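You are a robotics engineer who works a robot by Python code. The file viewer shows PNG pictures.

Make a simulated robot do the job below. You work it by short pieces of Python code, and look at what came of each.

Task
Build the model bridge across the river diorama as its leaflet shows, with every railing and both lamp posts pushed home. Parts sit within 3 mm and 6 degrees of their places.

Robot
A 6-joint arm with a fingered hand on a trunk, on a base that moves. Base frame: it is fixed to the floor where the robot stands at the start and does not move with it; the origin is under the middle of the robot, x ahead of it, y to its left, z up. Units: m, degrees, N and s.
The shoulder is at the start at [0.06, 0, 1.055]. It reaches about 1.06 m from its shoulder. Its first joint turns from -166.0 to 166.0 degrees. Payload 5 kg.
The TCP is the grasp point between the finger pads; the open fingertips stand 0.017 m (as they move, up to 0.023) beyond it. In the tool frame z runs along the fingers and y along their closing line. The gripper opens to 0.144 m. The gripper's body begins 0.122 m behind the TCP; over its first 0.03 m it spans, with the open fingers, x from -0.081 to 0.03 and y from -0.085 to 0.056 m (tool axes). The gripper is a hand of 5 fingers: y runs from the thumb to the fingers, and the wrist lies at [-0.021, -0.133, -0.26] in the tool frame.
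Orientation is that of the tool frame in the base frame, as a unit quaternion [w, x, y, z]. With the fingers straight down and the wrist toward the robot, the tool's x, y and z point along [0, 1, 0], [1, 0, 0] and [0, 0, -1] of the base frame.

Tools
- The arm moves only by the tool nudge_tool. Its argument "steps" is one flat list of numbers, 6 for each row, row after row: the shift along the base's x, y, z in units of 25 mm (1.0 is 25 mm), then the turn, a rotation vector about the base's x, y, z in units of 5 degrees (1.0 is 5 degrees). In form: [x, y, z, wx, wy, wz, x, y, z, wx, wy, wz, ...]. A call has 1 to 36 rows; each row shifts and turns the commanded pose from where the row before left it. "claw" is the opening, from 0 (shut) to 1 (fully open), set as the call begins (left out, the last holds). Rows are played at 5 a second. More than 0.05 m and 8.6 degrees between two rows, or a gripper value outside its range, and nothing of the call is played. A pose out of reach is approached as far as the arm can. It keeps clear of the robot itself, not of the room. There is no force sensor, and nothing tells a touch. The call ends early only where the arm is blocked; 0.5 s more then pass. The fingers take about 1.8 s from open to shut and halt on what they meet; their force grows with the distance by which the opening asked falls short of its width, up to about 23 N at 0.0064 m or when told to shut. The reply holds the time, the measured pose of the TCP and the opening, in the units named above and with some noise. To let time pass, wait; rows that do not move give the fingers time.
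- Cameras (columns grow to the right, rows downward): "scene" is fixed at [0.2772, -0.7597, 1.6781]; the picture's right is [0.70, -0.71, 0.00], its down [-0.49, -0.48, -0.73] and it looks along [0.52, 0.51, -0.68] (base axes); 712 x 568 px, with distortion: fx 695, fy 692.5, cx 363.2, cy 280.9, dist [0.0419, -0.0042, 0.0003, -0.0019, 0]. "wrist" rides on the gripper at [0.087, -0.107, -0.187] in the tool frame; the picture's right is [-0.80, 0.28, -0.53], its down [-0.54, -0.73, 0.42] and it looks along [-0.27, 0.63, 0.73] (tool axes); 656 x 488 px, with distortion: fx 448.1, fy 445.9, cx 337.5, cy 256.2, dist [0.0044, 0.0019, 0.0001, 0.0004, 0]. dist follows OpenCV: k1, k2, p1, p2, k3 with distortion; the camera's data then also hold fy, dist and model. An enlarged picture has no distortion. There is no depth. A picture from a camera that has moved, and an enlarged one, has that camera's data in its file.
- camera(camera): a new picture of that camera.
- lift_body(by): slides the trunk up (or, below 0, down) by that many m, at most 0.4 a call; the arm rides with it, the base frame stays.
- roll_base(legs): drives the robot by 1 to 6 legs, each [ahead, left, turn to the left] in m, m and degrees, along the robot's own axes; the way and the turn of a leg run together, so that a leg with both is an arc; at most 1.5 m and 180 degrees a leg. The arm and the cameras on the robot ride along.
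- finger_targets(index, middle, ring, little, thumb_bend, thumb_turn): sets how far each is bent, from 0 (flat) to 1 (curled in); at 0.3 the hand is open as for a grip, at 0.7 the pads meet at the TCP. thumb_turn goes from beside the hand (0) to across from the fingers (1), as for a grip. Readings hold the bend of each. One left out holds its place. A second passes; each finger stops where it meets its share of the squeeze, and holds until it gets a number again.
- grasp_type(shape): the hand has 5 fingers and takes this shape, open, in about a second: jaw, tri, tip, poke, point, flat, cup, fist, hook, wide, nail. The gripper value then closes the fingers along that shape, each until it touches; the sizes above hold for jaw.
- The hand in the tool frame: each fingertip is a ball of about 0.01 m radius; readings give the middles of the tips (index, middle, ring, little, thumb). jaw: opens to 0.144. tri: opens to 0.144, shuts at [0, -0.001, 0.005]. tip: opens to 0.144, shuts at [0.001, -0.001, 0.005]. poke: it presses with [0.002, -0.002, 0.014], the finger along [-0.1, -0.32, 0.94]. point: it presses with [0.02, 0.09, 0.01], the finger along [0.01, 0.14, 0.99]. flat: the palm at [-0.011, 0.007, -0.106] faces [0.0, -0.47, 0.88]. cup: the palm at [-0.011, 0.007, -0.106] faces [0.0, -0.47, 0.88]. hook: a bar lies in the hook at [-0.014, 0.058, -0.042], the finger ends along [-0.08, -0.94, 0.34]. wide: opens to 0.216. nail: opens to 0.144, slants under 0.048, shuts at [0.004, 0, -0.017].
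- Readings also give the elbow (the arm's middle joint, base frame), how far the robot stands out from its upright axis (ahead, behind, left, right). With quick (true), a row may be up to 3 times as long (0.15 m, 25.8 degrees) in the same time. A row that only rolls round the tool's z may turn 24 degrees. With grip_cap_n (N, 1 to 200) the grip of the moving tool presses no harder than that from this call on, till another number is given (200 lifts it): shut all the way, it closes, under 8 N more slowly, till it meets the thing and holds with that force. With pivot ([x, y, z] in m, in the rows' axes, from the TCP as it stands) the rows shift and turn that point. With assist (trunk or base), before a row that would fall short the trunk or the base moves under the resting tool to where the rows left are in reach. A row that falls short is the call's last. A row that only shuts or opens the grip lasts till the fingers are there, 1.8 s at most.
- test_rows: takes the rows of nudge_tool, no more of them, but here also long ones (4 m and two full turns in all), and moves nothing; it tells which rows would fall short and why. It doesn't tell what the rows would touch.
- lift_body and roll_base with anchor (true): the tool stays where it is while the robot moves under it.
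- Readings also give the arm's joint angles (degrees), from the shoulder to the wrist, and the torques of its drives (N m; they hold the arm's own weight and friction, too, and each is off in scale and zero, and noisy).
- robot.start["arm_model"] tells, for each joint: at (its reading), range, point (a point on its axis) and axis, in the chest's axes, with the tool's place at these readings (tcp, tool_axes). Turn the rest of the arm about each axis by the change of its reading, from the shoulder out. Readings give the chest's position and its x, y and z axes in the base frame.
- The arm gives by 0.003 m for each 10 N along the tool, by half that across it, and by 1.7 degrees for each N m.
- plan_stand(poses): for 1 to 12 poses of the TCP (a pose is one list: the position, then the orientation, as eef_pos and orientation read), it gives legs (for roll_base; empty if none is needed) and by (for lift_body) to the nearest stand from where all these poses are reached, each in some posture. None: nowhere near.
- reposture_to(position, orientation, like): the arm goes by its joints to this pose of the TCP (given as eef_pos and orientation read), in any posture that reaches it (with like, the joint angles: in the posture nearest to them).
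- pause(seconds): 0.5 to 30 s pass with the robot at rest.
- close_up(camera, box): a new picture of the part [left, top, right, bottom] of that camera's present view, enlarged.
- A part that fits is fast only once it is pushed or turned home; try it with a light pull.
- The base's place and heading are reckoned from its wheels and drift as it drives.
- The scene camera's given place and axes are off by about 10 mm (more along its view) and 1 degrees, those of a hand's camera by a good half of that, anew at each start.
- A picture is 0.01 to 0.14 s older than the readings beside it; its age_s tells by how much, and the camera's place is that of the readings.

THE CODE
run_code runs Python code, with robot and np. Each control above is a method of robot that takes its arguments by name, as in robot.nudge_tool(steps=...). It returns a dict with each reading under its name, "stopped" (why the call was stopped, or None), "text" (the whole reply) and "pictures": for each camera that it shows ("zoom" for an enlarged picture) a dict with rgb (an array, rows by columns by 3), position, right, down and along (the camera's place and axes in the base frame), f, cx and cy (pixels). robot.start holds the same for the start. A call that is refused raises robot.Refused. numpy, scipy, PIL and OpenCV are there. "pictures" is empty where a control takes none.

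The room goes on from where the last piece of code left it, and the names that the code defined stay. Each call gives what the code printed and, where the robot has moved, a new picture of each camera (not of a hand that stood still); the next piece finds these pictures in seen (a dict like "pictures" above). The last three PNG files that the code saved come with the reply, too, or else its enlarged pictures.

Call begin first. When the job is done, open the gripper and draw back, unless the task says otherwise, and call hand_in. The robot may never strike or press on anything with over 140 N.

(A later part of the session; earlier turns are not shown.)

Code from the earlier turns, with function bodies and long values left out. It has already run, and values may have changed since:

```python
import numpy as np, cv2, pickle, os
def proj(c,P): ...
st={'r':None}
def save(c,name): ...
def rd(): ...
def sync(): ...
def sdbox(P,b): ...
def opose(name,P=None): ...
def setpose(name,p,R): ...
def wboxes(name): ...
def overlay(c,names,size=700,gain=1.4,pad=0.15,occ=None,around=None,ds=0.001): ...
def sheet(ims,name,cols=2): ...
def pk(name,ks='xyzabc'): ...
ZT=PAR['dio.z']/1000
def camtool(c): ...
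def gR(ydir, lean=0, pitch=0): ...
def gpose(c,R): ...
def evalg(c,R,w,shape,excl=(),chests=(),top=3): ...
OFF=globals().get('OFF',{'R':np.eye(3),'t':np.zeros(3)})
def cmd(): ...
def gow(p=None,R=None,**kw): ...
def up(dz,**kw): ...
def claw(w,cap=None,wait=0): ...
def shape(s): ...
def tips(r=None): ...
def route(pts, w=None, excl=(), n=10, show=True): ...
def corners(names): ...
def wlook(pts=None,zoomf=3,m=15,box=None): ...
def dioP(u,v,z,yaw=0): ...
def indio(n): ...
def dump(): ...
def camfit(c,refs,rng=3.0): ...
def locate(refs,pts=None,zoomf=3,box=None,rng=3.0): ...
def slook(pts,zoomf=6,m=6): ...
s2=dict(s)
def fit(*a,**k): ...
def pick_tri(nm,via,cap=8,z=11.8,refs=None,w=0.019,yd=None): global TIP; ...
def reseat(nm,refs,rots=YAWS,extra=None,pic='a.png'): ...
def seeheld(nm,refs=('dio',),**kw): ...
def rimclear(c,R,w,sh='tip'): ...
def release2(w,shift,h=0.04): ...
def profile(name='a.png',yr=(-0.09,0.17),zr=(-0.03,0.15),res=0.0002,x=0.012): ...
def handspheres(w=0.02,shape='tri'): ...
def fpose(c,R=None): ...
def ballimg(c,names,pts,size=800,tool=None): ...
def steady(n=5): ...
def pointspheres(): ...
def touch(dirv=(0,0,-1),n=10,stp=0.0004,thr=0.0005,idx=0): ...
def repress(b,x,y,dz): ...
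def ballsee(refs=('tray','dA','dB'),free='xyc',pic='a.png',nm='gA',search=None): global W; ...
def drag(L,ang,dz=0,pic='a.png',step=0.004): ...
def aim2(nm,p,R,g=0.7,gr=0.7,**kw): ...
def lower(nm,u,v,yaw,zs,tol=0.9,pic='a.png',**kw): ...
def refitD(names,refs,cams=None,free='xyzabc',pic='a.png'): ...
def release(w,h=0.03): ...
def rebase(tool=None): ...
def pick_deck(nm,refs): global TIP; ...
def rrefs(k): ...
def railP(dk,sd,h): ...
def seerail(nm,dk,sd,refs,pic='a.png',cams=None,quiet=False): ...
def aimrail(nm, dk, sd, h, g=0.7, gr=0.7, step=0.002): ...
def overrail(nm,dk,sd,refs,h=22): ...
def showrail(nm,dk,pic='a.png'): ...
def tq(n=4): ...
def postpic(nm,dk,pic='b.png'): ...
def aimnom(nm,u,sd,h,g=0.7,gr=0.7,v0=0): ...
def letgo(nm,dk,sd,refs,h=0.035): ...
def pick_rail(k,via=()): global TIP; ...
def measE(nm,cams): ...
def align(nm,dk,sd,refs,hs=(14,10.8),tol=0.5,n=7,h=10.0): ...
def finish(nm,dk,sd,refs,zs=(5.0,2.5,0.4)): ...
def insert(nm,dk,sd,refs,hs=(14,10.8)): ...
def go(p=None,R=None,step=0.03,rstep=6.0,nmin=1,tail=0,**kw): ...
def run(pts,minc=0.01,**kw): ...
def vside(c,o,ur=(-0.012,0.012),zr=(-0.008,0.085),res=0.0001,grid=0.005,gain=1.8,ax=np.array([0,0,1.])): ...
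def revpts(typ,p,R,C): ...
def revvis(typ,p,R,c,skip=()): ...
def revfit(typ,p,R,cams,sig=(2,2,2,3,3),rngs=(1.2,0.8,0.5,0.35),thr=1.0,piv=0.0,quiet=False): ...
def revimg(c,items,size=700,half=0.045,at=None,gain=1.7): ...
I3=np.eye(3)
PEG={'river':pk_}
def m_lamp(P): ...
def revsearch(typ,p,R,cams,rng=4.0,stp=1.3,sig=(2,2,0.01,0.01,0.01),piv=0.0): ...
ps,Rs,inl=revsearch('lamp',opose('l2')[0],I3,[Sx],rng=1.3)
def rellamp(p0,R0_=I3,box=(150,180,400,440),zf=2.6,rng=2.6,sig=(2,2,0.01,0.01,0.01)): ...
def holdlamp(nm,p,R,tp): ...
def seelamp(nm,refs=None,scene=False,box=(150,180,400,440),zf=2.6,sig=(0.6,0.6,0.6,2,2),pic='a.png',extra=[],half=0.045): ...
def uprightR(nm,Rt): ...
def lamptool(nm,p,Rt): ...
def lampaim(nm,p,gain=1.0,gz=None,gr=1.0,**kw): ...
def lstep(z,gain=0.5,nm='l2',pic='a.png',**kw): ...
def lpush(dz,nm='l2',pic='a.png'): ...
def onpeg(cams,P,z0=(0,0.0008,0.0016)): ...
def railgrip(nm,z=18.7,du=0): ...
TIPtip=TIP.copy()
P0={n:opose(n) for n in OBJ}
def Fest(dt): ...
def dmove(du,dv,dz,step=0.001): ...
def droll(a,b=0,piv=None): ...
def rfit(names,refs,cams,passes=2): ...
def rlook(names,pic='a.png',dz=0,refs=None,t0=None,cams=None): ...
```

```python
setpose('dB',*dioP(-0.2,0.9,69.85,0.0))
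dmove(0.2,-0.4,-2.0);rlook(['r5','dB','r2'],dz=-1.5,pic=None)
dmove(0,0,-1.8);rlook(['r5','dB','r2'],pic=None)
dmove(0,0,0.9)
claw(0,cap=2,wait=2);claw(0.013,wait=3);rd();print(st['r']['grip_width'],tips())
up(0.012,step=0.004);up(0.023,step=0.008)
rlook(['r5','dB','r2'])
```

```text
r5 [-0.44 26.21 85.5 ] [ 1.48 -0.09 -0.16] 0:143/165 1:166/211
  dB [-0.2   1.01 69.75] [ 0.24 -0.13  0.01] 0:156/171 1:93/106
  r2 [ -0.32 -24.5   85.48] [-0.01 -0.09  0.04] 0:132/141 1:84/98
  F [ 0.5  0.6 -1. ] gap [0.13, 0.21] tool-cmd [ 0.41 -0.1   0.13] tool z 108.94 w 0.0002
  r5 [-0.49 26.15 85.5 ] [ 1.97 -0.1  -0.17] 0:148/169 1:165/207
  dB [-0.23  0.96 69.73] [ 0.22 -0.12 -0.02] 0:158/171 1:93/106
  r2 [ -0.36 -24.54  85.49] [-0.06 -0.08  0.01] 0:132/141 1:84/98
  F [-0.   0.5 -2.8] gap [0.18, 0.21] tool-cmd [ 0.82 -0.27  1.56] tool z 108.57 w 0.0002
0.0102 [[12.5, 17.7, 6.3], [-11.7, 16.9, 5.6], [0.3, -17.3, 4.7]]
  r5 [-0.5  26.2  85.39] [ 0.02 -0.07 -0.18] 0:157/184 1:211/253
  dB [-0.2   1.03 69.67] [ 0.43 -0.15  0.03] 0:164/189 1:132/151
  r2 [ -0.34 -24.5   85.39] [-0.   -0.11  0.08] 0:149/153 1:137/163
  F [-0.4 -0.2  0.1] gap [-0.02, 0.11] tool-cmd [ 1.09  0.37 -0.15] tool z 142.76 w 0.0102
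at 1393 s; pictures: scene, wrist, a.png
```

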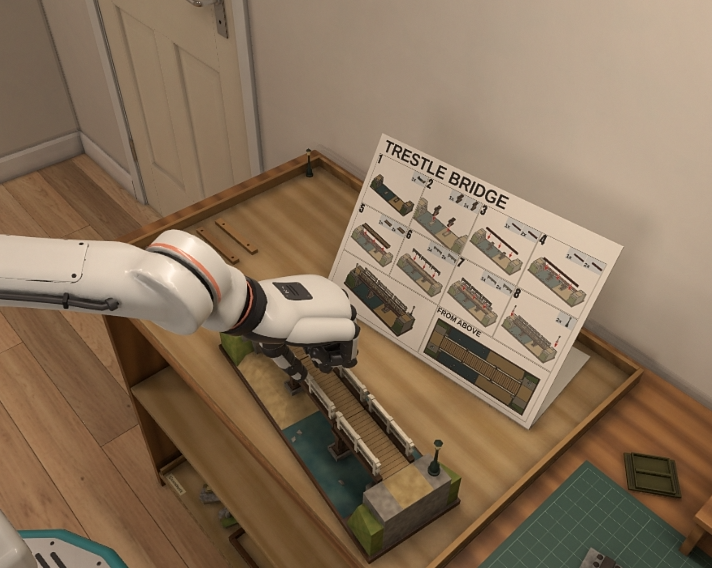

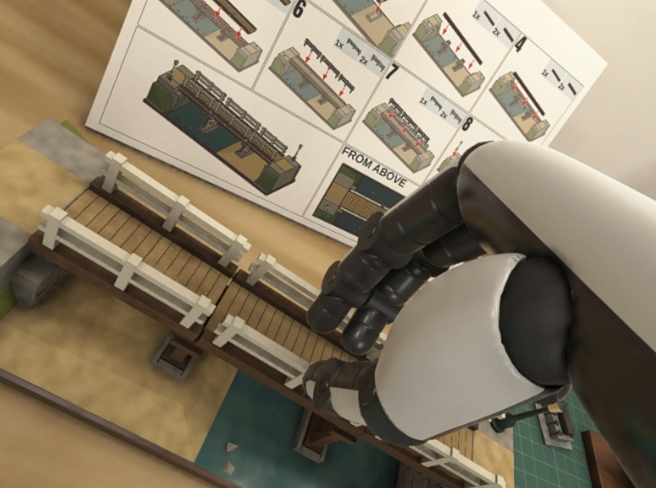

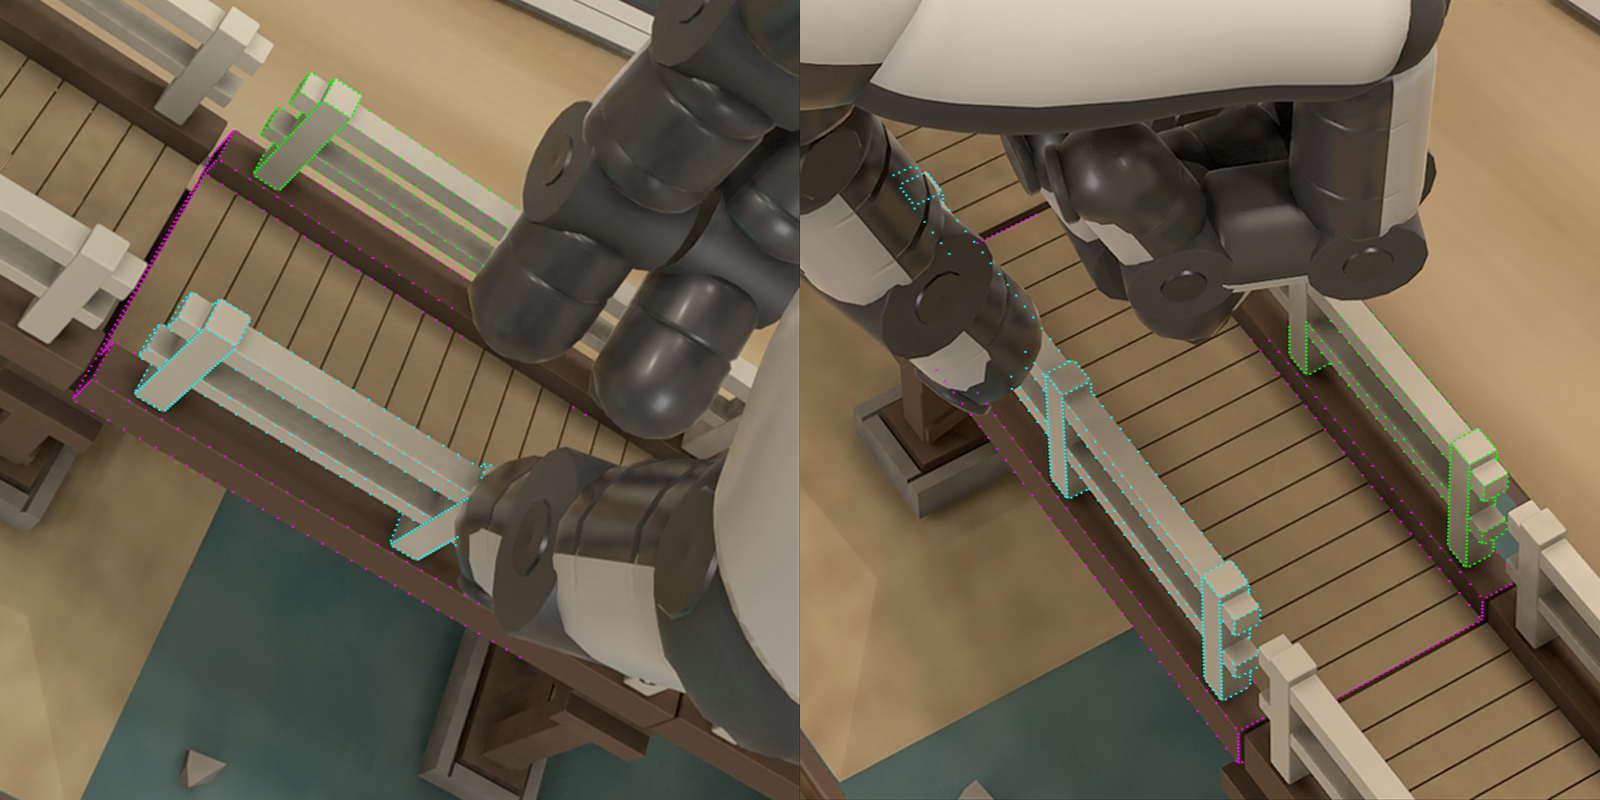

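```python
p0,R0c=cmd()
run([(np.array([p0[0],p0[1],1.0]),R0c),(np.array([0.70,-0.40,1.0]),gR(-12,0,-3))],0.01)
ALL=['t1','t2','dA','dB','dC','r1','r2','r3','r4','r5','r6']
def rel(pr):
    pd,Rd=opose('dio');return (Rd.T@(pr[0]-pd)*1000).round(2)
w1=wlook(None,2.6,box=(0,100,420,488));s1=slook(corners(['dio']))
camfit(w1,['dio']+ALL);camfit(s1,['dio']+ALL,rng=1.5)
i_=fit(ALL+['dio'],[w1,s1],[k for n in ALL for k in pk(n)],[0,1],rngs=(0.8,0.5,0.35,0.3),verbose=False,prior={k:(0.5 if k[-1] in 'xyz' else 0.7) for n in ALL for k in pk(n)})
for n in ALL: print(' ',n,*indio(n),'was',rel(P0[n]),' '.join('%d:%d/%d'%(k[0],*v) for k,v in i_['cams'].items() if k[1]==n))
sheet([overlay(c_,ALL,900,pad=0.05) for c_ in (w1,s1)],'a.png')
```

```text
[ 0.667 -0.314  1.   ] [42, 0, 92, 9, 61, -55] e0.0 js1 r5:19.8 r2:33.9 dB:47.6
[ 0.7 -0.4  1. ] [46, 16, 73, 6, 69, -60] e0.0 js2 r5:59.9 r1:60.6 r2:60.7
  t1 [62.28  0.43 24.38] [ 0.07 -0.11 -0.07] was [62.25  0.36 24.34] 0:17/31 1:45/53
  t2 [-62.05   0.33  10.72] [  0.02   0.18 179.97] was [-62.16   0.32  10.85] 0:34/48 1:48/56
  dA [-113.68    0.72   69.94] [0.48 0.02 0.07] was [-113.71    0.59   69.8 ] 0:166/174 1:227/237
  dB [-0.33  1.24 69.89] [ 0.67 -0.1   0.03] was [ 0.3   0.71 69.87] 0:221/223 1:210/220
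  dC [113.66   0.54  70.15] [ 0.59 -0.11 -0.05] was [113.79   0.5   70.04] 0:87/104 1:128/134
  r1 [-113.94  -24.86   85.65] [-0.09  0.01  0.48] was [-114.01  -25.05   85.43] 0:202/229 1:313/335
  r2 [ -0.55 -24.21  85.7 ] [-0.03 -0.07  0.05] was [  0.42 -24.83  85.58] 0:311/325 1:284/301
  r3 [113.92 -25.12  85.79] [-0.03 -0.11 -0.41] was [114.22 -25.21  85.65] 0:126/136 1:68/73
  r4 [-114.     26.21   85.67] [-0.05 -0.02  0.05] was [-113.96   26.05   85.49] 0:112/138 1:307/336
  r5 [-0.73 26.45 85.8 ] [ 0.01 -0.05 -0.21] was [ 0.04 26.19 85.58] 0:287/325 1:287/334
  r6 [114.11  25.9   85.65] [-0.11 -0.15 -0.08] was [114.09  25.95  85.7 ] 0:8/10 1:164/178
at 1395 s; pictures: scene, wrist, a.png
```

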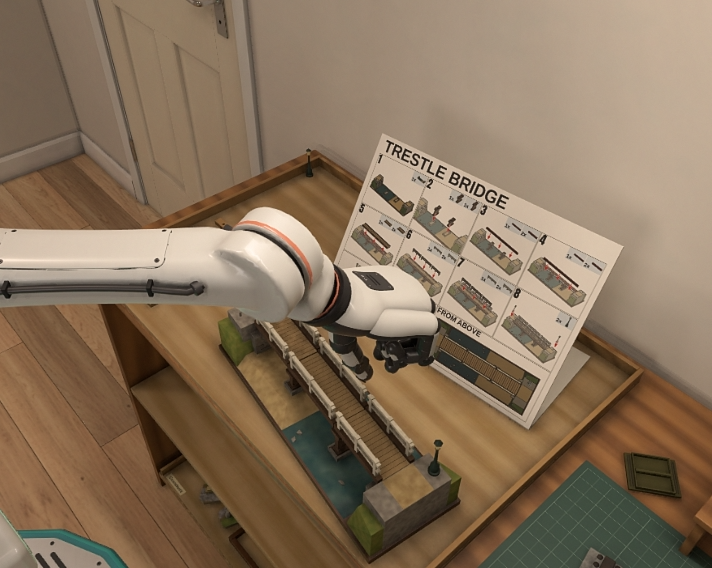

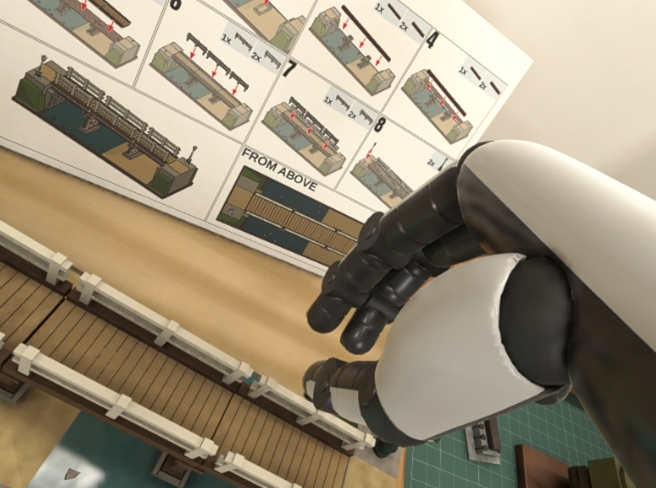

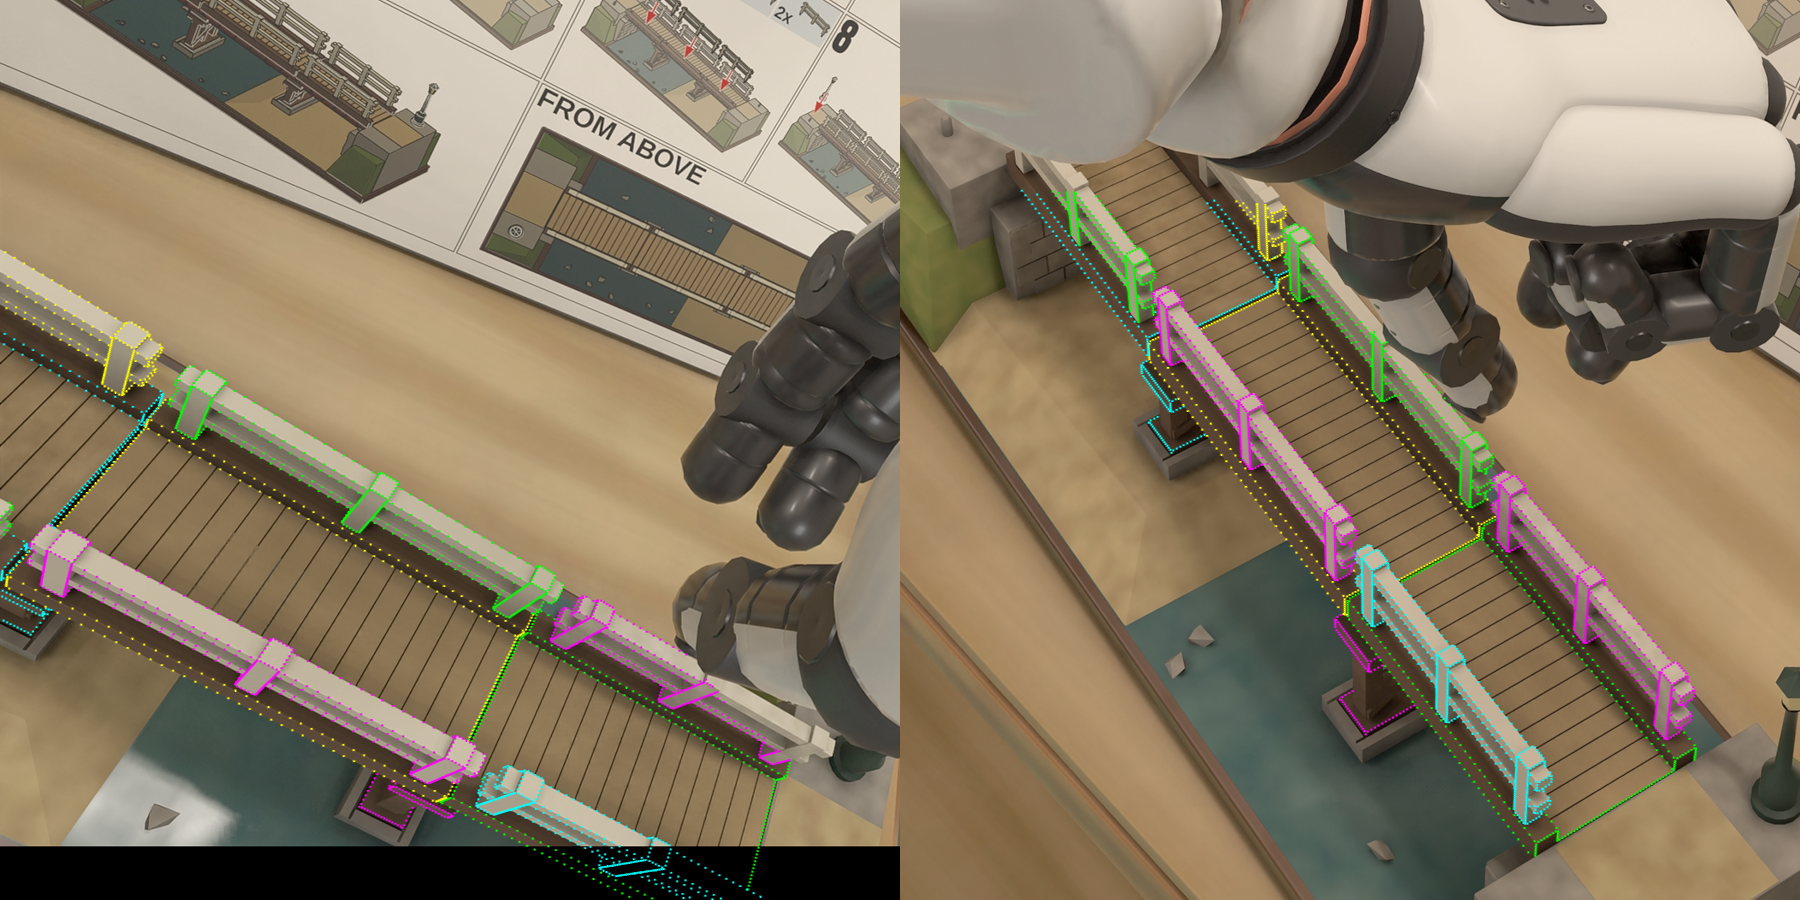

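```python
dump()
PEG['sand']=dioP(189.8,40.2,79.6)[0]
ps,_,inl=revsearch('peg',PEG['sand'],I3,[s1],rng=1.3,sig=(1,1,0.01,0.01,0.01));print(rel((ps,I3)),rel((PEG['river'],I3)))
pl1=opose('l1')[0];s2=slook(np.array([pl1+[.05,.05,0],pl1-[.05,.05,0],pl1+[0,0,.08]]))
pl1,_,inl=revsearch('lamp',pl1,I3,[s2],rng=1.3)
save(np.hstack([revimg(s1,[('peg',ps,I3)],800,0.03,at=ps),revimg(s2,[('lamp',pl1,I3)],800,0.06)]),'a.png')
for b in wboxes('tray')[:3]: print(b[0].round(4),b[2].round(4),sdbox((pl1+[0,0,0.01])[None],b))
ch2=np.array([0.225,0,0.875]);ch3=np.array([0.225,0,0.955])
TIP=TIPtip.copy()
for yd in (-30,-20,-10,0,10):
  for pt in (-3.5,-10,-16):
    R=gR(yd,14,pt);c=pl1+[0,0,0.013]
    print(yd,pt,rimclear(c,R,0.018),rimclear(c,R,0.008),evalg(c,R,0.018,'tip',excl=['l1'],chests=[ch2,ch3],top=2))
```

```text
[]
Traceback (most recent call last):
  File "code231", line 3, in <module>
    ps,_,inl=revsearch('peg',PEG['sand'],I3,[s1],rng=1.3,sig=(1,1,0.01,0.01,0.01));print(rel((ps,I3)),rel((PEG['river'],I3)))
             ~~~~~~~~~^^^^^^^^^^^^^^^^^^^^^^^^^^^^^^^^^^^^^^^^^^^^^^^^^^^^^^^^^^^^
IndexError: list index out of range
at 1395 s; pictures: none, as the robot has not moved
```

```python
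up(0.03,step=0.015);shape('tip');claw(0.03,cap=5,wait=6);rd();print(st['r']['grip_width'],tips())
pl1=opose('l1')[0];s2=slook(np.array([pl1+[.05,.05,0],pl1-[.05,.05,0],pl1+[0,0,.08]]))
pl1,_,inl=revsearch('lamp',pl1,I3,[s2],rng=1.3)
save(revimg(s2,[('lamp',pl1,I3)],800,0.06),'a.png')
for b in wboxes('tray')[:3]: print(b[0].round(4),b[2].round(4),sdbox((pl1+[0,0,0.01])[None],b))
ch2=np.array([0.225,0,0.875]);ch3=np.array([0.225,0,0.955])
TIP=TIPtip.copy()
for yd in (-30,-20,-10,0,10):
  for pt in (-3.5,-10,-16):
    R=gR(yd,14,pt);c=pl1+[0,0,0.013]
    print(yd,pt,rimclear(c,R,0.018),rimclear(c,R,0.008),evalg(c,R,0.018,'tip',excl=['l1'],chests=[ch2,ch3],top=2))
```

```text
0.0286 [[0.1, 25.5, 5.8], [-12.7, -4.3, -67.3], [0.1, -26.5, 4.6]]
[(168, [1108.1, 159.4, 810.0]), (168, [1108.1, 159.4, 810.0]), (168, [1108.2, 159.4, 810.0]), (159, [1108.6, 159.9, 810.0])]
lamp [1108.15  159.4   809.97] axis [-0. -0.] inl [(168, 217)] sd [0.06 0.07 0.01 0.01 0.01]
[0.8923 0.1955 0.8181] [0.2638 0.0038 0.0131] [0.0146]
[ 1.1191 -0.2205  0.8181] [0.0038 0.3923 0.0131] [0.0382]
[ 0.8276 -0.5941  0.8181] [0.2638 0.0038 0.0131] [0.7701]
-30 -3.5 -4.7 -2.6 tray:-4.7 wall:42.9 | [-14, 41, 61, -41, 49, 51] e0 arm163 | [-14, 45, 67, -44, 40, 61] e0 arm163
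-30 -10 -6.2 -4.0 tray:-6.2 wall:48.7 | [-16, 39, 68, -53, 44, 66] e0 arm182 | [-16, 43, 73, -61, 37, 79] e0 arm182
-30 -16 -7.7 -5.3 tray:-7.7 wall:54.4 | [-18, 37, 73, -67, 42, 81] e0 arm198 | [-18, 42, 77, -77, 37, 96] e0 arm198
-20 -3.5 -0.7 0.6 tray:-0.7 wall:38.9 | [-11, 40, 62, -29, 43, 35] e0 arm158 | [-11, 44, 68, -31, 33, 44] e0 arm158
-20 -10 -1.6 -0.1 tray:-1.6 wall:44.9 | [-13, 37, 71, -40, 34, 52] e0 arm179 | [-13, 41, 75, -49, 26, 67] e0 arm179
-20 -16 -2.7 -1.2 tray:-2.7 wall:50.9 | [-15, 35, 77, -58, 29, 72] e0 arm196 | [-15, 40, 81, -75, 24, 93] e0 arm196
-10 -3.5 1.8 3.1 tray:1.8 wall:36.3 | [-9, 41, 61, -14, 41, 16] e0 arm149 | [-9, 44, 67, -12, 30, 20] e0 arm149
-10 -10 2.1 2.7 tray:0.0 wall:42.3 | [-10, 37, 71, -20, 29, 28] e0 arm171 | [-10, 41, 76, -25, 19, 38] e0 arm171
-10 -16 1.6 2.4 tray:-1.8 wall:48.2 | [-11, 34, 78, -37, 19, 50] e0 arm190 | [-11, 39, 82, -62, 12, 79] e0 arm190
0 -3.5 1.4 3.7 tray:1.4 wall:35.0 | [-6, 43, 58, -1, 43, -6] e0 arm137 | [-6, 46, 65, 5, 33, -6] e0 arm137
0 -10 3.9 4.1 tray:0.0 wall:40.8 | [-7, 38, 69, 3, 29, -1] e0 arm150 | [-7, 42, 74, 11, 19, -4] e0 arm150
0 -16 4.5 4.5 tray:-1.8 wall:46.6 | [-8, 35, 77, 4, 16, 3] e0 arm158 | [-8, 39, 81, 20, 7, -7] e0 arm158
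10 -3.5 -0.8 0.3 tray:-0.8 wall:24.5 | [-4, 46, 53, 9, 50, -24] e0 arm114 | [-4, 49, 60, 16, 40, -28] e0 arm114
10 -10 0.2 1.2 tray:0.0 wall:36.4 | [-4, 40, 65, 19, 35, -27] e0 arm118 | [-4, 44, 70, 30, 27, -35] e0 arm118
10 -16 1.0 1.9 tray:-1.8 wall:46.1 | [-5, 37, 74, 33, 24, -35] e0 arm122 | [-5, 41, 78, 55, 17, -55] e0 arm122
at 1401 s; pictures: scene, wrist, a.png
```

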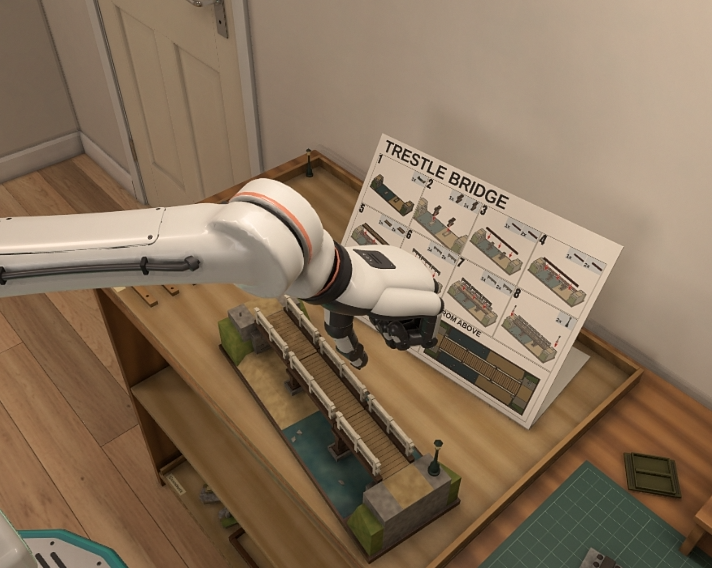

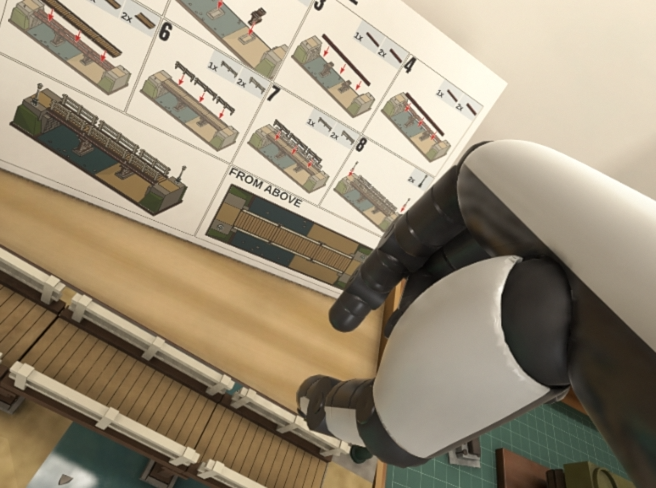

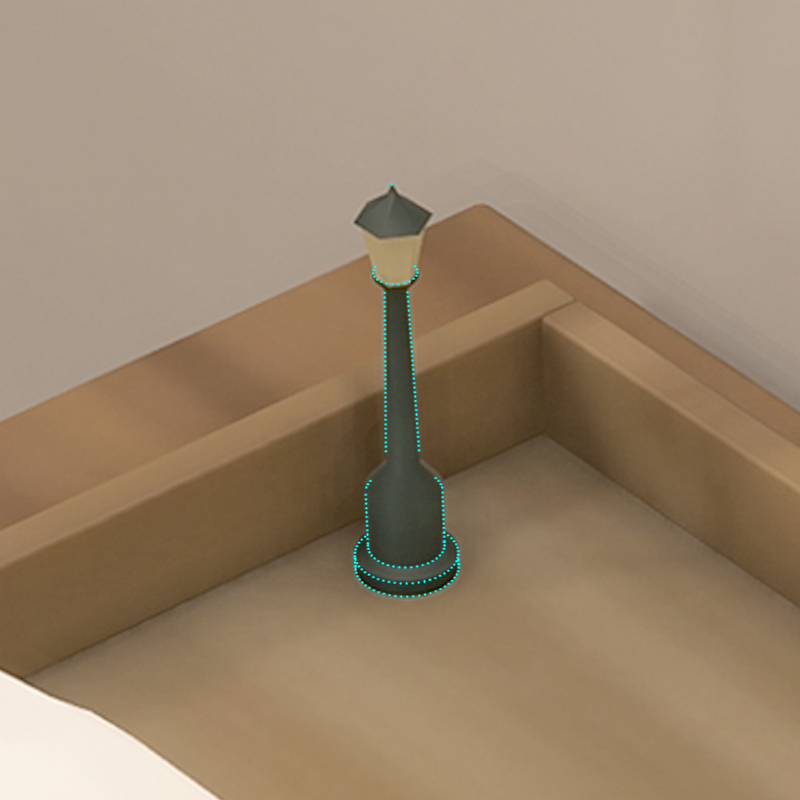

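```python
setpose('l1',pl1,I3)
run([(np.array([0.72,-0.20,1.03]),gR(-5,14,-3.5))],0.02)
r=robot.lift_body(by=0.08);sync();print(st['r']['chest position'],cmd()[0])
run([(np.array([0.70,-0.16,1.04]),gR(-5,14,-3.5))],0.02)
RS=['dio','dC','r3','r6']
Wa,d=locate(RS,box=(0,150,420,488),zoomf=2.6)
ps,_,inl=revsearch('peg',PEG['sand'],I3,[Wa],rng=1.3,sig=(1,1,0.01,0.01,0.01)) if len(revvis('peg',PEG['sand'],I3,Wa)[0])>10 else (PEG['sand'],0,0)
print(rel((ps,I3)))
save(revimg(Wa,[('peg',ps,I3)],800,0.06,at=ps),'a.png')
```

```text
[ 0.72 -0.2   1.03] [34, 4, 85, 12, 73, -53] e0.0 js2 dio:131.6 leaf:201.4 tray:204.2
[0.114, -0.0004, 0.9556] [ 0.7194 -0.2012  1.1108]
[ 0.7  -0.16  1.04] [31, -2, 102, 19, 61, -53] e0.0 js2 dio:134.9 tray:214.2 leaf:222.4
loc n742 med0.09 inl0.79 seen-cmd [ 1.25  0.16 -0.85] [0.05 0.01 0.56] read-cmd [-0.38 -1.23 -1.21]
[(33, [694.6, -125.9, 889.6]), (33, [694.8, -125.9, 889.6]), (24, [692.9, -125.6, 889.6]), (21, [692.8, -125.5, 889.6])]
peg [ 694.68 -125.91  889.57] axis [ 0. -0.] inl [(32, 38)] sd [0.12 0.07 0.01 0.01 0.01]
[190.16  39.78  79.6 ]
at 1408 s; pictures: scene, wrist, a.png
```

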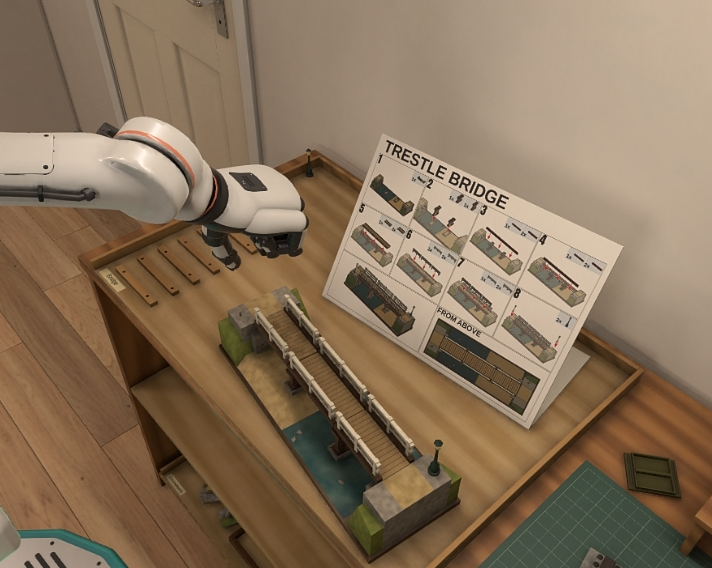

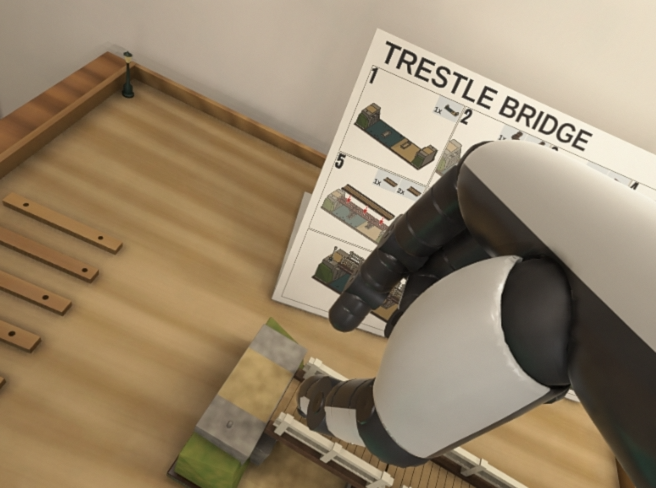

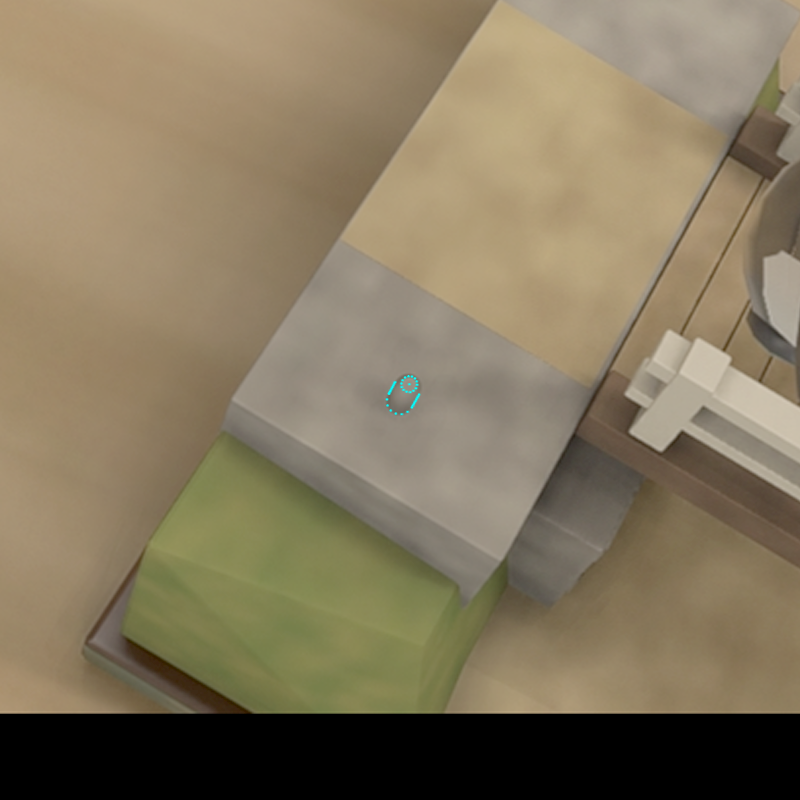

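```python
s1=slook(corners(['dio']));camfit(s1,['dio']+ALL,rng=1.5)
ps,_,inl=revfit('peg',ps,I3,[Wa,s1],sig=(1,1,0.3,0.01,0.01));print(rel((ps,I3)));PEG['sand']=ps
pr_,_,inl=revfit('lamp',PEG['river'],I3,[s1],sig=(1,1,0.01,1,1));print(rel((pr_,I3)))
run([(np.array([0.74,0.02,1.04]),gR(-5,14,-3.5))],0.02)
r=robot.roll_base(legs=[[0.11,0,0]]);print(r['stopped']);sync();print(st['r']['chest position'],cmd()[0],st['r']['chest axes'])
R=gR(-4,14,-4.5);c=pl1+[0,0,0.013];pg=gpose(c,R)
run([(np.array([1.0,0.12,1.0]),R),(pg+[-0.01,-0.01,0.11],R)],0.02)
W,d=locate(['tray','h1','h2','h3'],box=(0,100,420,488),zoomf=2.6,rng=4)
pw,_,inl=revsearch('lamp',pl1,I3,[W],rng=2.6)
save(np.hstack([revimg(W,[('lamp',pw,I3)],800,0.05),overlay(W,['tray','h1'],800,around=np.array([pl1+[.1,.1,0],pl1-[.2,.1,0]]))]),'a.png')
```

```text
peg [ 694.5  -125.84  889.72] axis [-0.  0.] inl [(32, 38), (36, 39)] sd [0.07 0.06 0.14 0.01 0.01]
[190.19  39.96  79.75]
lamp [ 690.97 -514.26  889.6 ] axis [0.25 0.11] inl [(175, 218)] sd [0.07 0.06 0.01 0.13 0.18]
[-189.92  -40.03   79.63]
[0.74 0.02 1.04] [6, -6, 106, 6, 47, -19] e0.0 js4 dio:134.7 leaf:208.9 tray:214.2
None
[0.2257, -0.0009, 0.9547] [0.85   0.0201 1.0399] [[1.0, -0.0056, -0.0007], [0.0056, 1.0, -0.0003], [0.0007, 0.0003, 1.0]]
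[1.   0.12 1.  ] [-6, 18, 83, -3, 41, 0] e0.0 js3 leaf:108.2 wall:137.7 l1:138.4
[1.098 0.148 0.938] [-7, 38, 63, -6, 42, 2] e0.0 js3 wall:41.8 l1:49.1 tray:93.4
loc n29 med0.66 inl0.16 seen-cmd [-1.88 -0.46 -0.75] [-0.01  0.08  0.01] read-cmd [-1.57 -0.57 -0.55]
[(164, [1108.1, 156.3, 810.0]), (139, [1107.1, 156.6, 810.0]), (108, [1105.6, 157.0, 810.0]), (76, [1110.8, 157.8, 810.0])]
lamp [1108.07  156.32  809.97] axis [0. 0.] inl [(164, 218)] sd [0.05 0.03 0.01 0.01 0.01]
at 1416 s; pictures: scene, wrist, a.png
```

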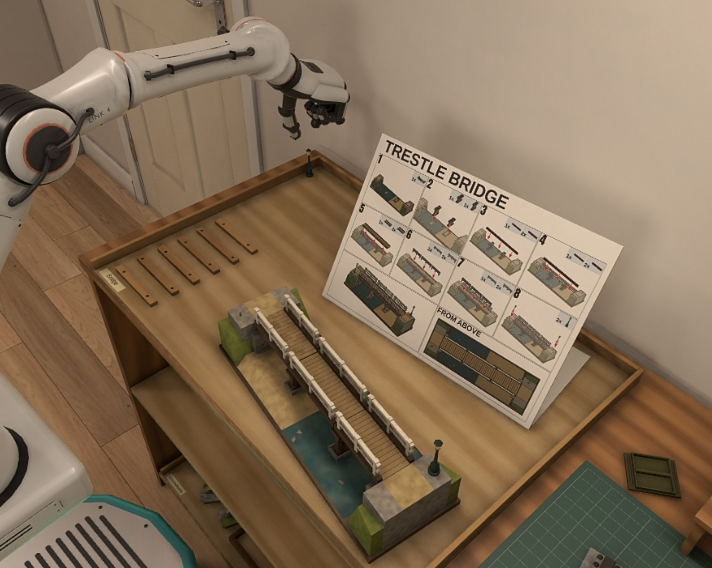

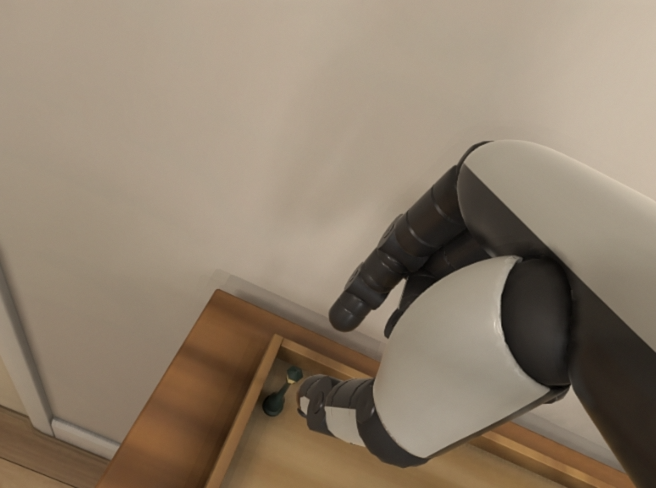

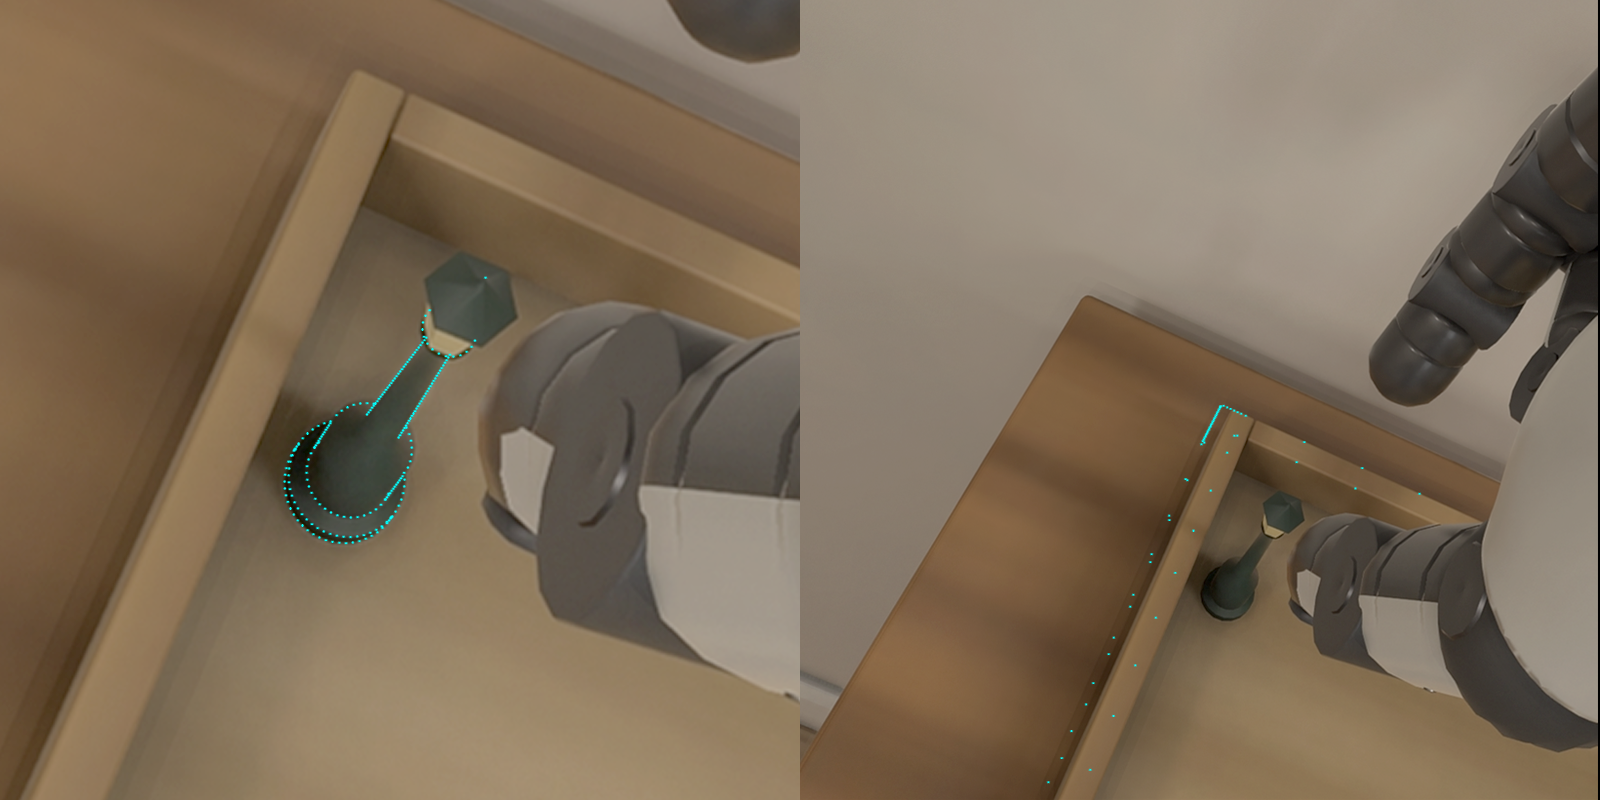

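```python
OFF['t']=OFF['t']+(pl1-pw)+(camtool(W)[0]-W['tool0'][0]);print(OFF)
W=wlook(None,2.6,box=(100,200,420,488));pw,_,inl=revsearch('lamp',pl1,I3,[W],rng=1.3)
def trayimg(W,size=800,half=0.05):
    im=revimg(W,[('lamp',pw,I3)],size,half,at=pl1+[0,0,0.02]);at=pl1+[0,0,0.02];u0=proj(W,at)[0];sc=size/(2*half*W['f']/((at-W['position'])@W['along']))
    for b in wboxes('tray')[:2]:
        c_,R_,h=b;k=np.argmax(h)
        for s1_ in (-1,1):
            for s2_ in (-1,1):
                v=np.array([1.,1,1]);o=[i for i in range(3) if i!=k];v[o[0]]=s1_;v[o[1]]=s2_
                for t in np.linspace(-1,1,300):
                    v[k]=t;X=c_+R_@(h*v);X[2]=max(X[2],ZT)
                    if np.linalg.norm(X-pl1)<0.08:
                        a=(proj(W,X)[0]-u0)*sc+size/2;cv2.circle(im,(int(a[0]),int(a[1])),1,(255,0,255),-1)
    return im
save(trayimg(W),'a.png')
print(route([(pg+[0,0,0.085],R),(pg+[0,0,0.03],R)],excl=['l1']))
```

```text
{'R': array([[1., 0., 0.],
       [0., 1., 0.],
       [0., 0., 1.]]), 't': array([-0.0002,  0.0032, -0.0002])}
[(167, [1108.3, 159.4, 810.0]), (130, [1107.3, 159.7, 810.0]), (122, [1109.2, 159.1, 810.0]), (66, [1108.1, 157.8, 810.0])]
lamp [1108.27  159.39  809.97] axis [0. 0.] inl [(168, 218)] sd [0.05 0.03 0.01 0.01 0.01]
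[1.108 0.158 0.913] [-8, 41, 61, -5, 40, 3] e0.0 js1 wall:32.7 tray:66.6 arm:145.9
[1.108 0.158 0.858] [-8, 43, 66, -2, 33, 4] e0.0 js1 tray:15.0 wall:32.7 arm:145.9
(0.015, np.float64(1.0291494390703074e-08))
at 1416 s; pictures: scene, wrist, a.png
```

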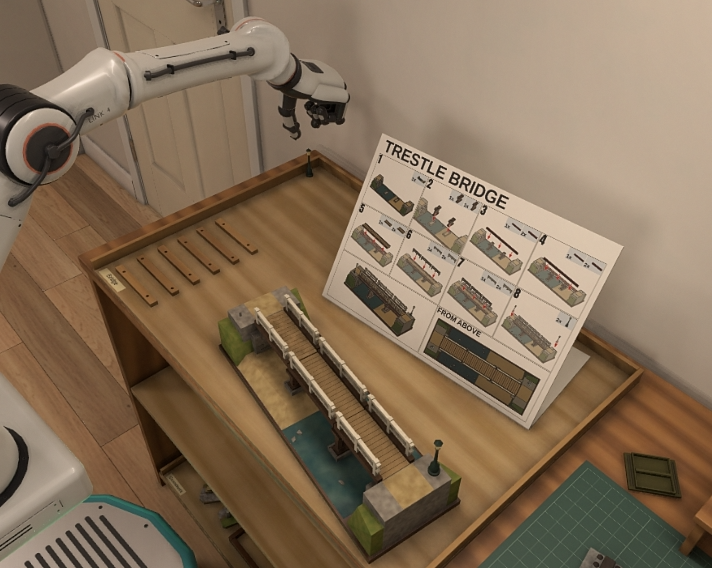

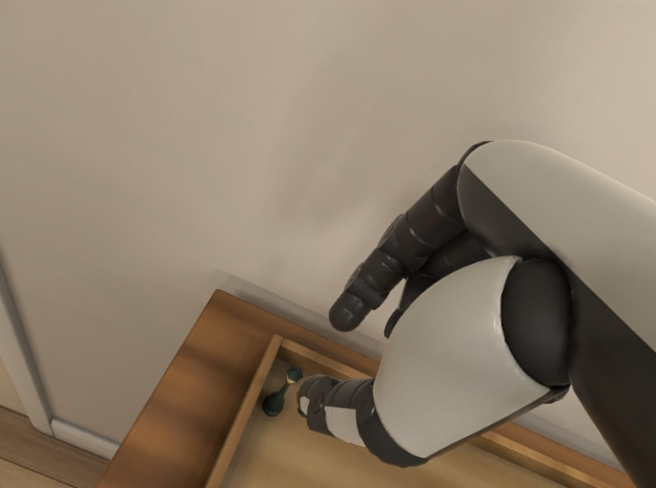

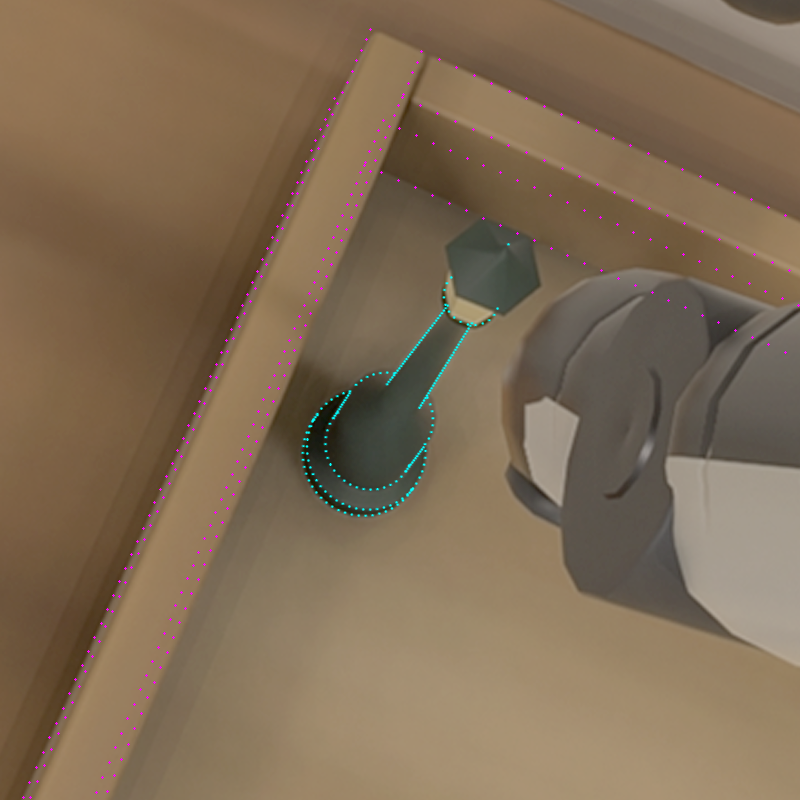

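```python
gow(pg+[0.001,0.0005,0.085],R,step=0.01);W,pl2,Rl=rellamp(pl1,rng=1.3)
tp=W['tool0'];e=(pl2+[0,0,0.013])-(tp[0]+tp[1]@TIP);print('xy err',(e*1000).round(2))
p0=cmd()[0];gow(np.array([p0[0]+e[0]*0.8,p0[1]+e[1]*0.8,pg[2]+0.027]),R,step=0.008)
claw(0.018,wait=3);W,pl2,Rl=rellamp(pl2,rng=1.3)
tp=W['tool0'];e=(pl2+[0,0,0.013])-(tp[0]+tp[1]@TIP);print('xy err',(e*1000).round(2),st['r']['grip_width'])
pw=pl2;save(trayimg(W),'a.png');T0q=tq(5)
```

```text
[(106, [1109.0, 159.8, 810.0]), (103, [1109.0, 159.8, 810.0]), (93, [1108.1, 160.3, 810.0]), (64, [1107.0, 160.7, 810.0])]
lamp [1109.    159.8   809.97] axis [0. 0.] inl [(106, 150)] sd [0.05 0.04 0.01 0.01 0.01]
lamp in tool [-19.9   -7.36  87.58] read-cmd [-0.04 -0.51 -0.34] tips [[0.1, 25.5, 5.8], [-12.7, -4.3, -67.3], [-0.8, -26.8, 3.5]]
xy err [ -0.1    0.41 -84.66]
[(72, [1108.7, 158.2, 810.0]), (65, [1109.2, 158.2, 810.0]), (58, [1108.1, 158.5, 810.0]), (53, [1110.1, 161.1, 810.0])]
lamp [1108.67  158.26  809.97] axis [-0. -0.] inl [(68, 93)] sd [0.13 0.06 0.01 0.01 0.01]
lamp in tool [-5.71 -2.83 32.2 ] read-cmd [-0.53 -2.73  0.32] tips [[1.4, 18.5, 6.3], [-12.7, -4.3, -67.3], [-0.2, -20.4, 4.7]]
xy err [  0.15   0.77 -27.31] 0.0194
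at 1424 s; pictures: scene, wrist, a.png
```

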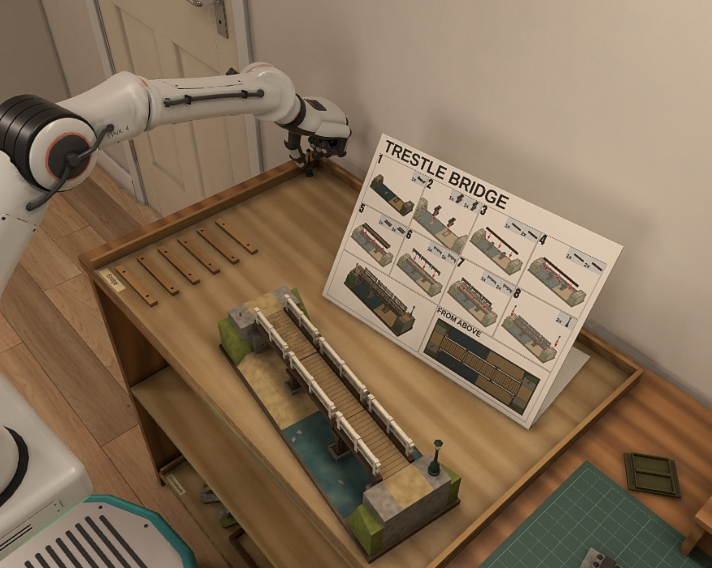

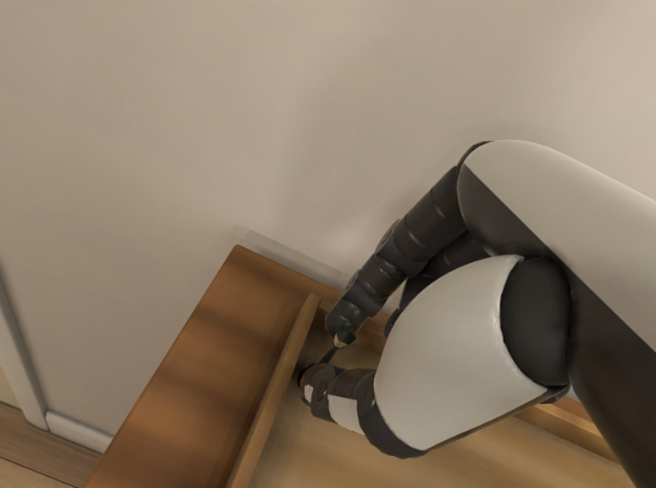

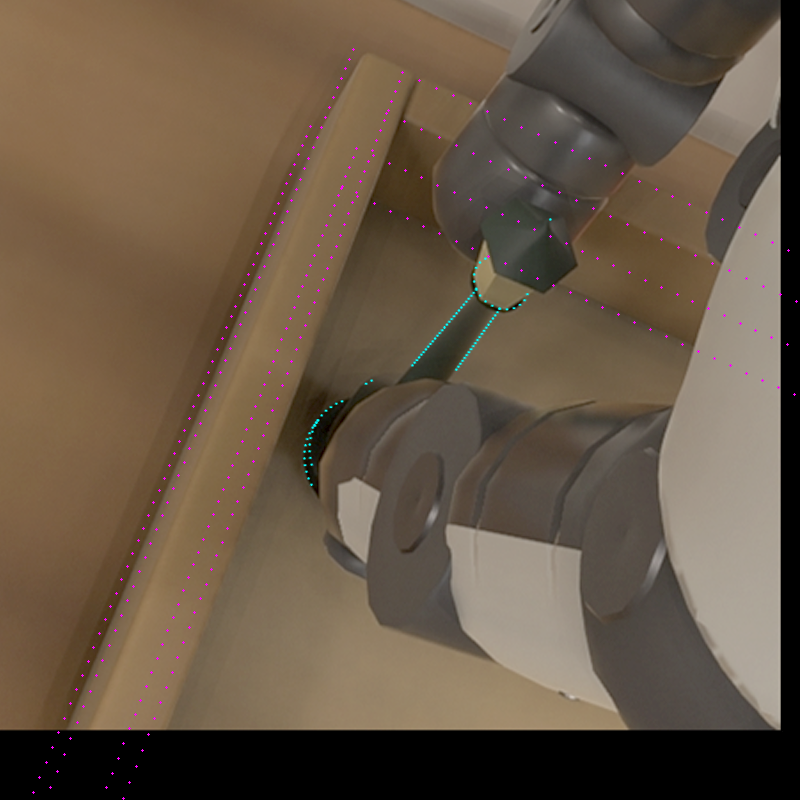

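```python
def lampstep(dz,g=0.6):
    global W,pl2,e,tp
    gow(cmd()[0]+[e[0]*g,e[1]*g,dz],R,step=0.004);W,pl2,Rl=rellamp(pl2,rng=1.3)
    tp=W['tool0'];e=(pl2+[0,0,0.013])-(tp[0]+tp[1]@TIP);print('err',(e*1000).round(2),'F',Fest(tq(4)-T0q).round(1),'balls',[round((tp[0]+tp[1]@np.array(t)/1000)[2]-ZT,4) for t in (tips()[0],tips()[2])])
lampstep(-0.016,0.4);lampstep(-0.008,0.4)
s2=slook(np.array([pl1+[.05,.05,0],pl1-[.05,.05,0],pl1+[0,0,.08]]))
save(np.hstack([revimg(W,[('lamp',pl2,I3)],800,0.04),revimg(s2,[('lamp',pl1,I3)],800,0.06)]),'a.png')
```

```text
[(97, [1108.9, 159.6, 810.0]), (91, [1109.5, 159.3, 810.0]), (86, [1108.1, 159.6, 810.0]), (79, [1109.6, 159.0, 810.0])]
lamp [1108.86  159.6   809.97] axis [-0.  0.] inl [(96, 137)] sd [0.14 0.07 0.01 0.01 0.01]
lamp in tool [-1.53 -0.48 15.8 ] read-cmd [-1.5  -1.71 -0.74] tips [[1.4, 18.5, 6.3], [-12.7, -4.3, -67.3], [-0.2, -20.4, 4.7]]
err [  1.23   0.77 -10.26] F [ 0.2 -0.2 -0.3] balls [np.float64(0.0235), np.float64(0.0218)]
[(120, [1109.8, 158.3, 810.0]), (98, [1109.0, 158.6, 810.0]), (94, [1107.8, 159.2, 810.0]), (78, [1107.7, 160.9, 810.0])]
lamp [1109.7   158.36  809.97] axis [-0. -0.] inl [(118, 142)] sd [0.12 0.06 0.01 0.01 0.01]
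lamp in tool [-0.72 -0.5   9.09] read-cmd [-0.56 -2.47  0.57] tips [[1.4, 18.5, 6.3], [-12.7, -4.3, -67.3], [-0.2, -20.4, 4.7]]
err [ 0.64 -0.01 -3.57] F [ 0.  -0.2 -0.1] balls [np.float64(0.0168), np.float64(0.0151)]
at 1431 s; pictures: scene, wrist, a.png
```

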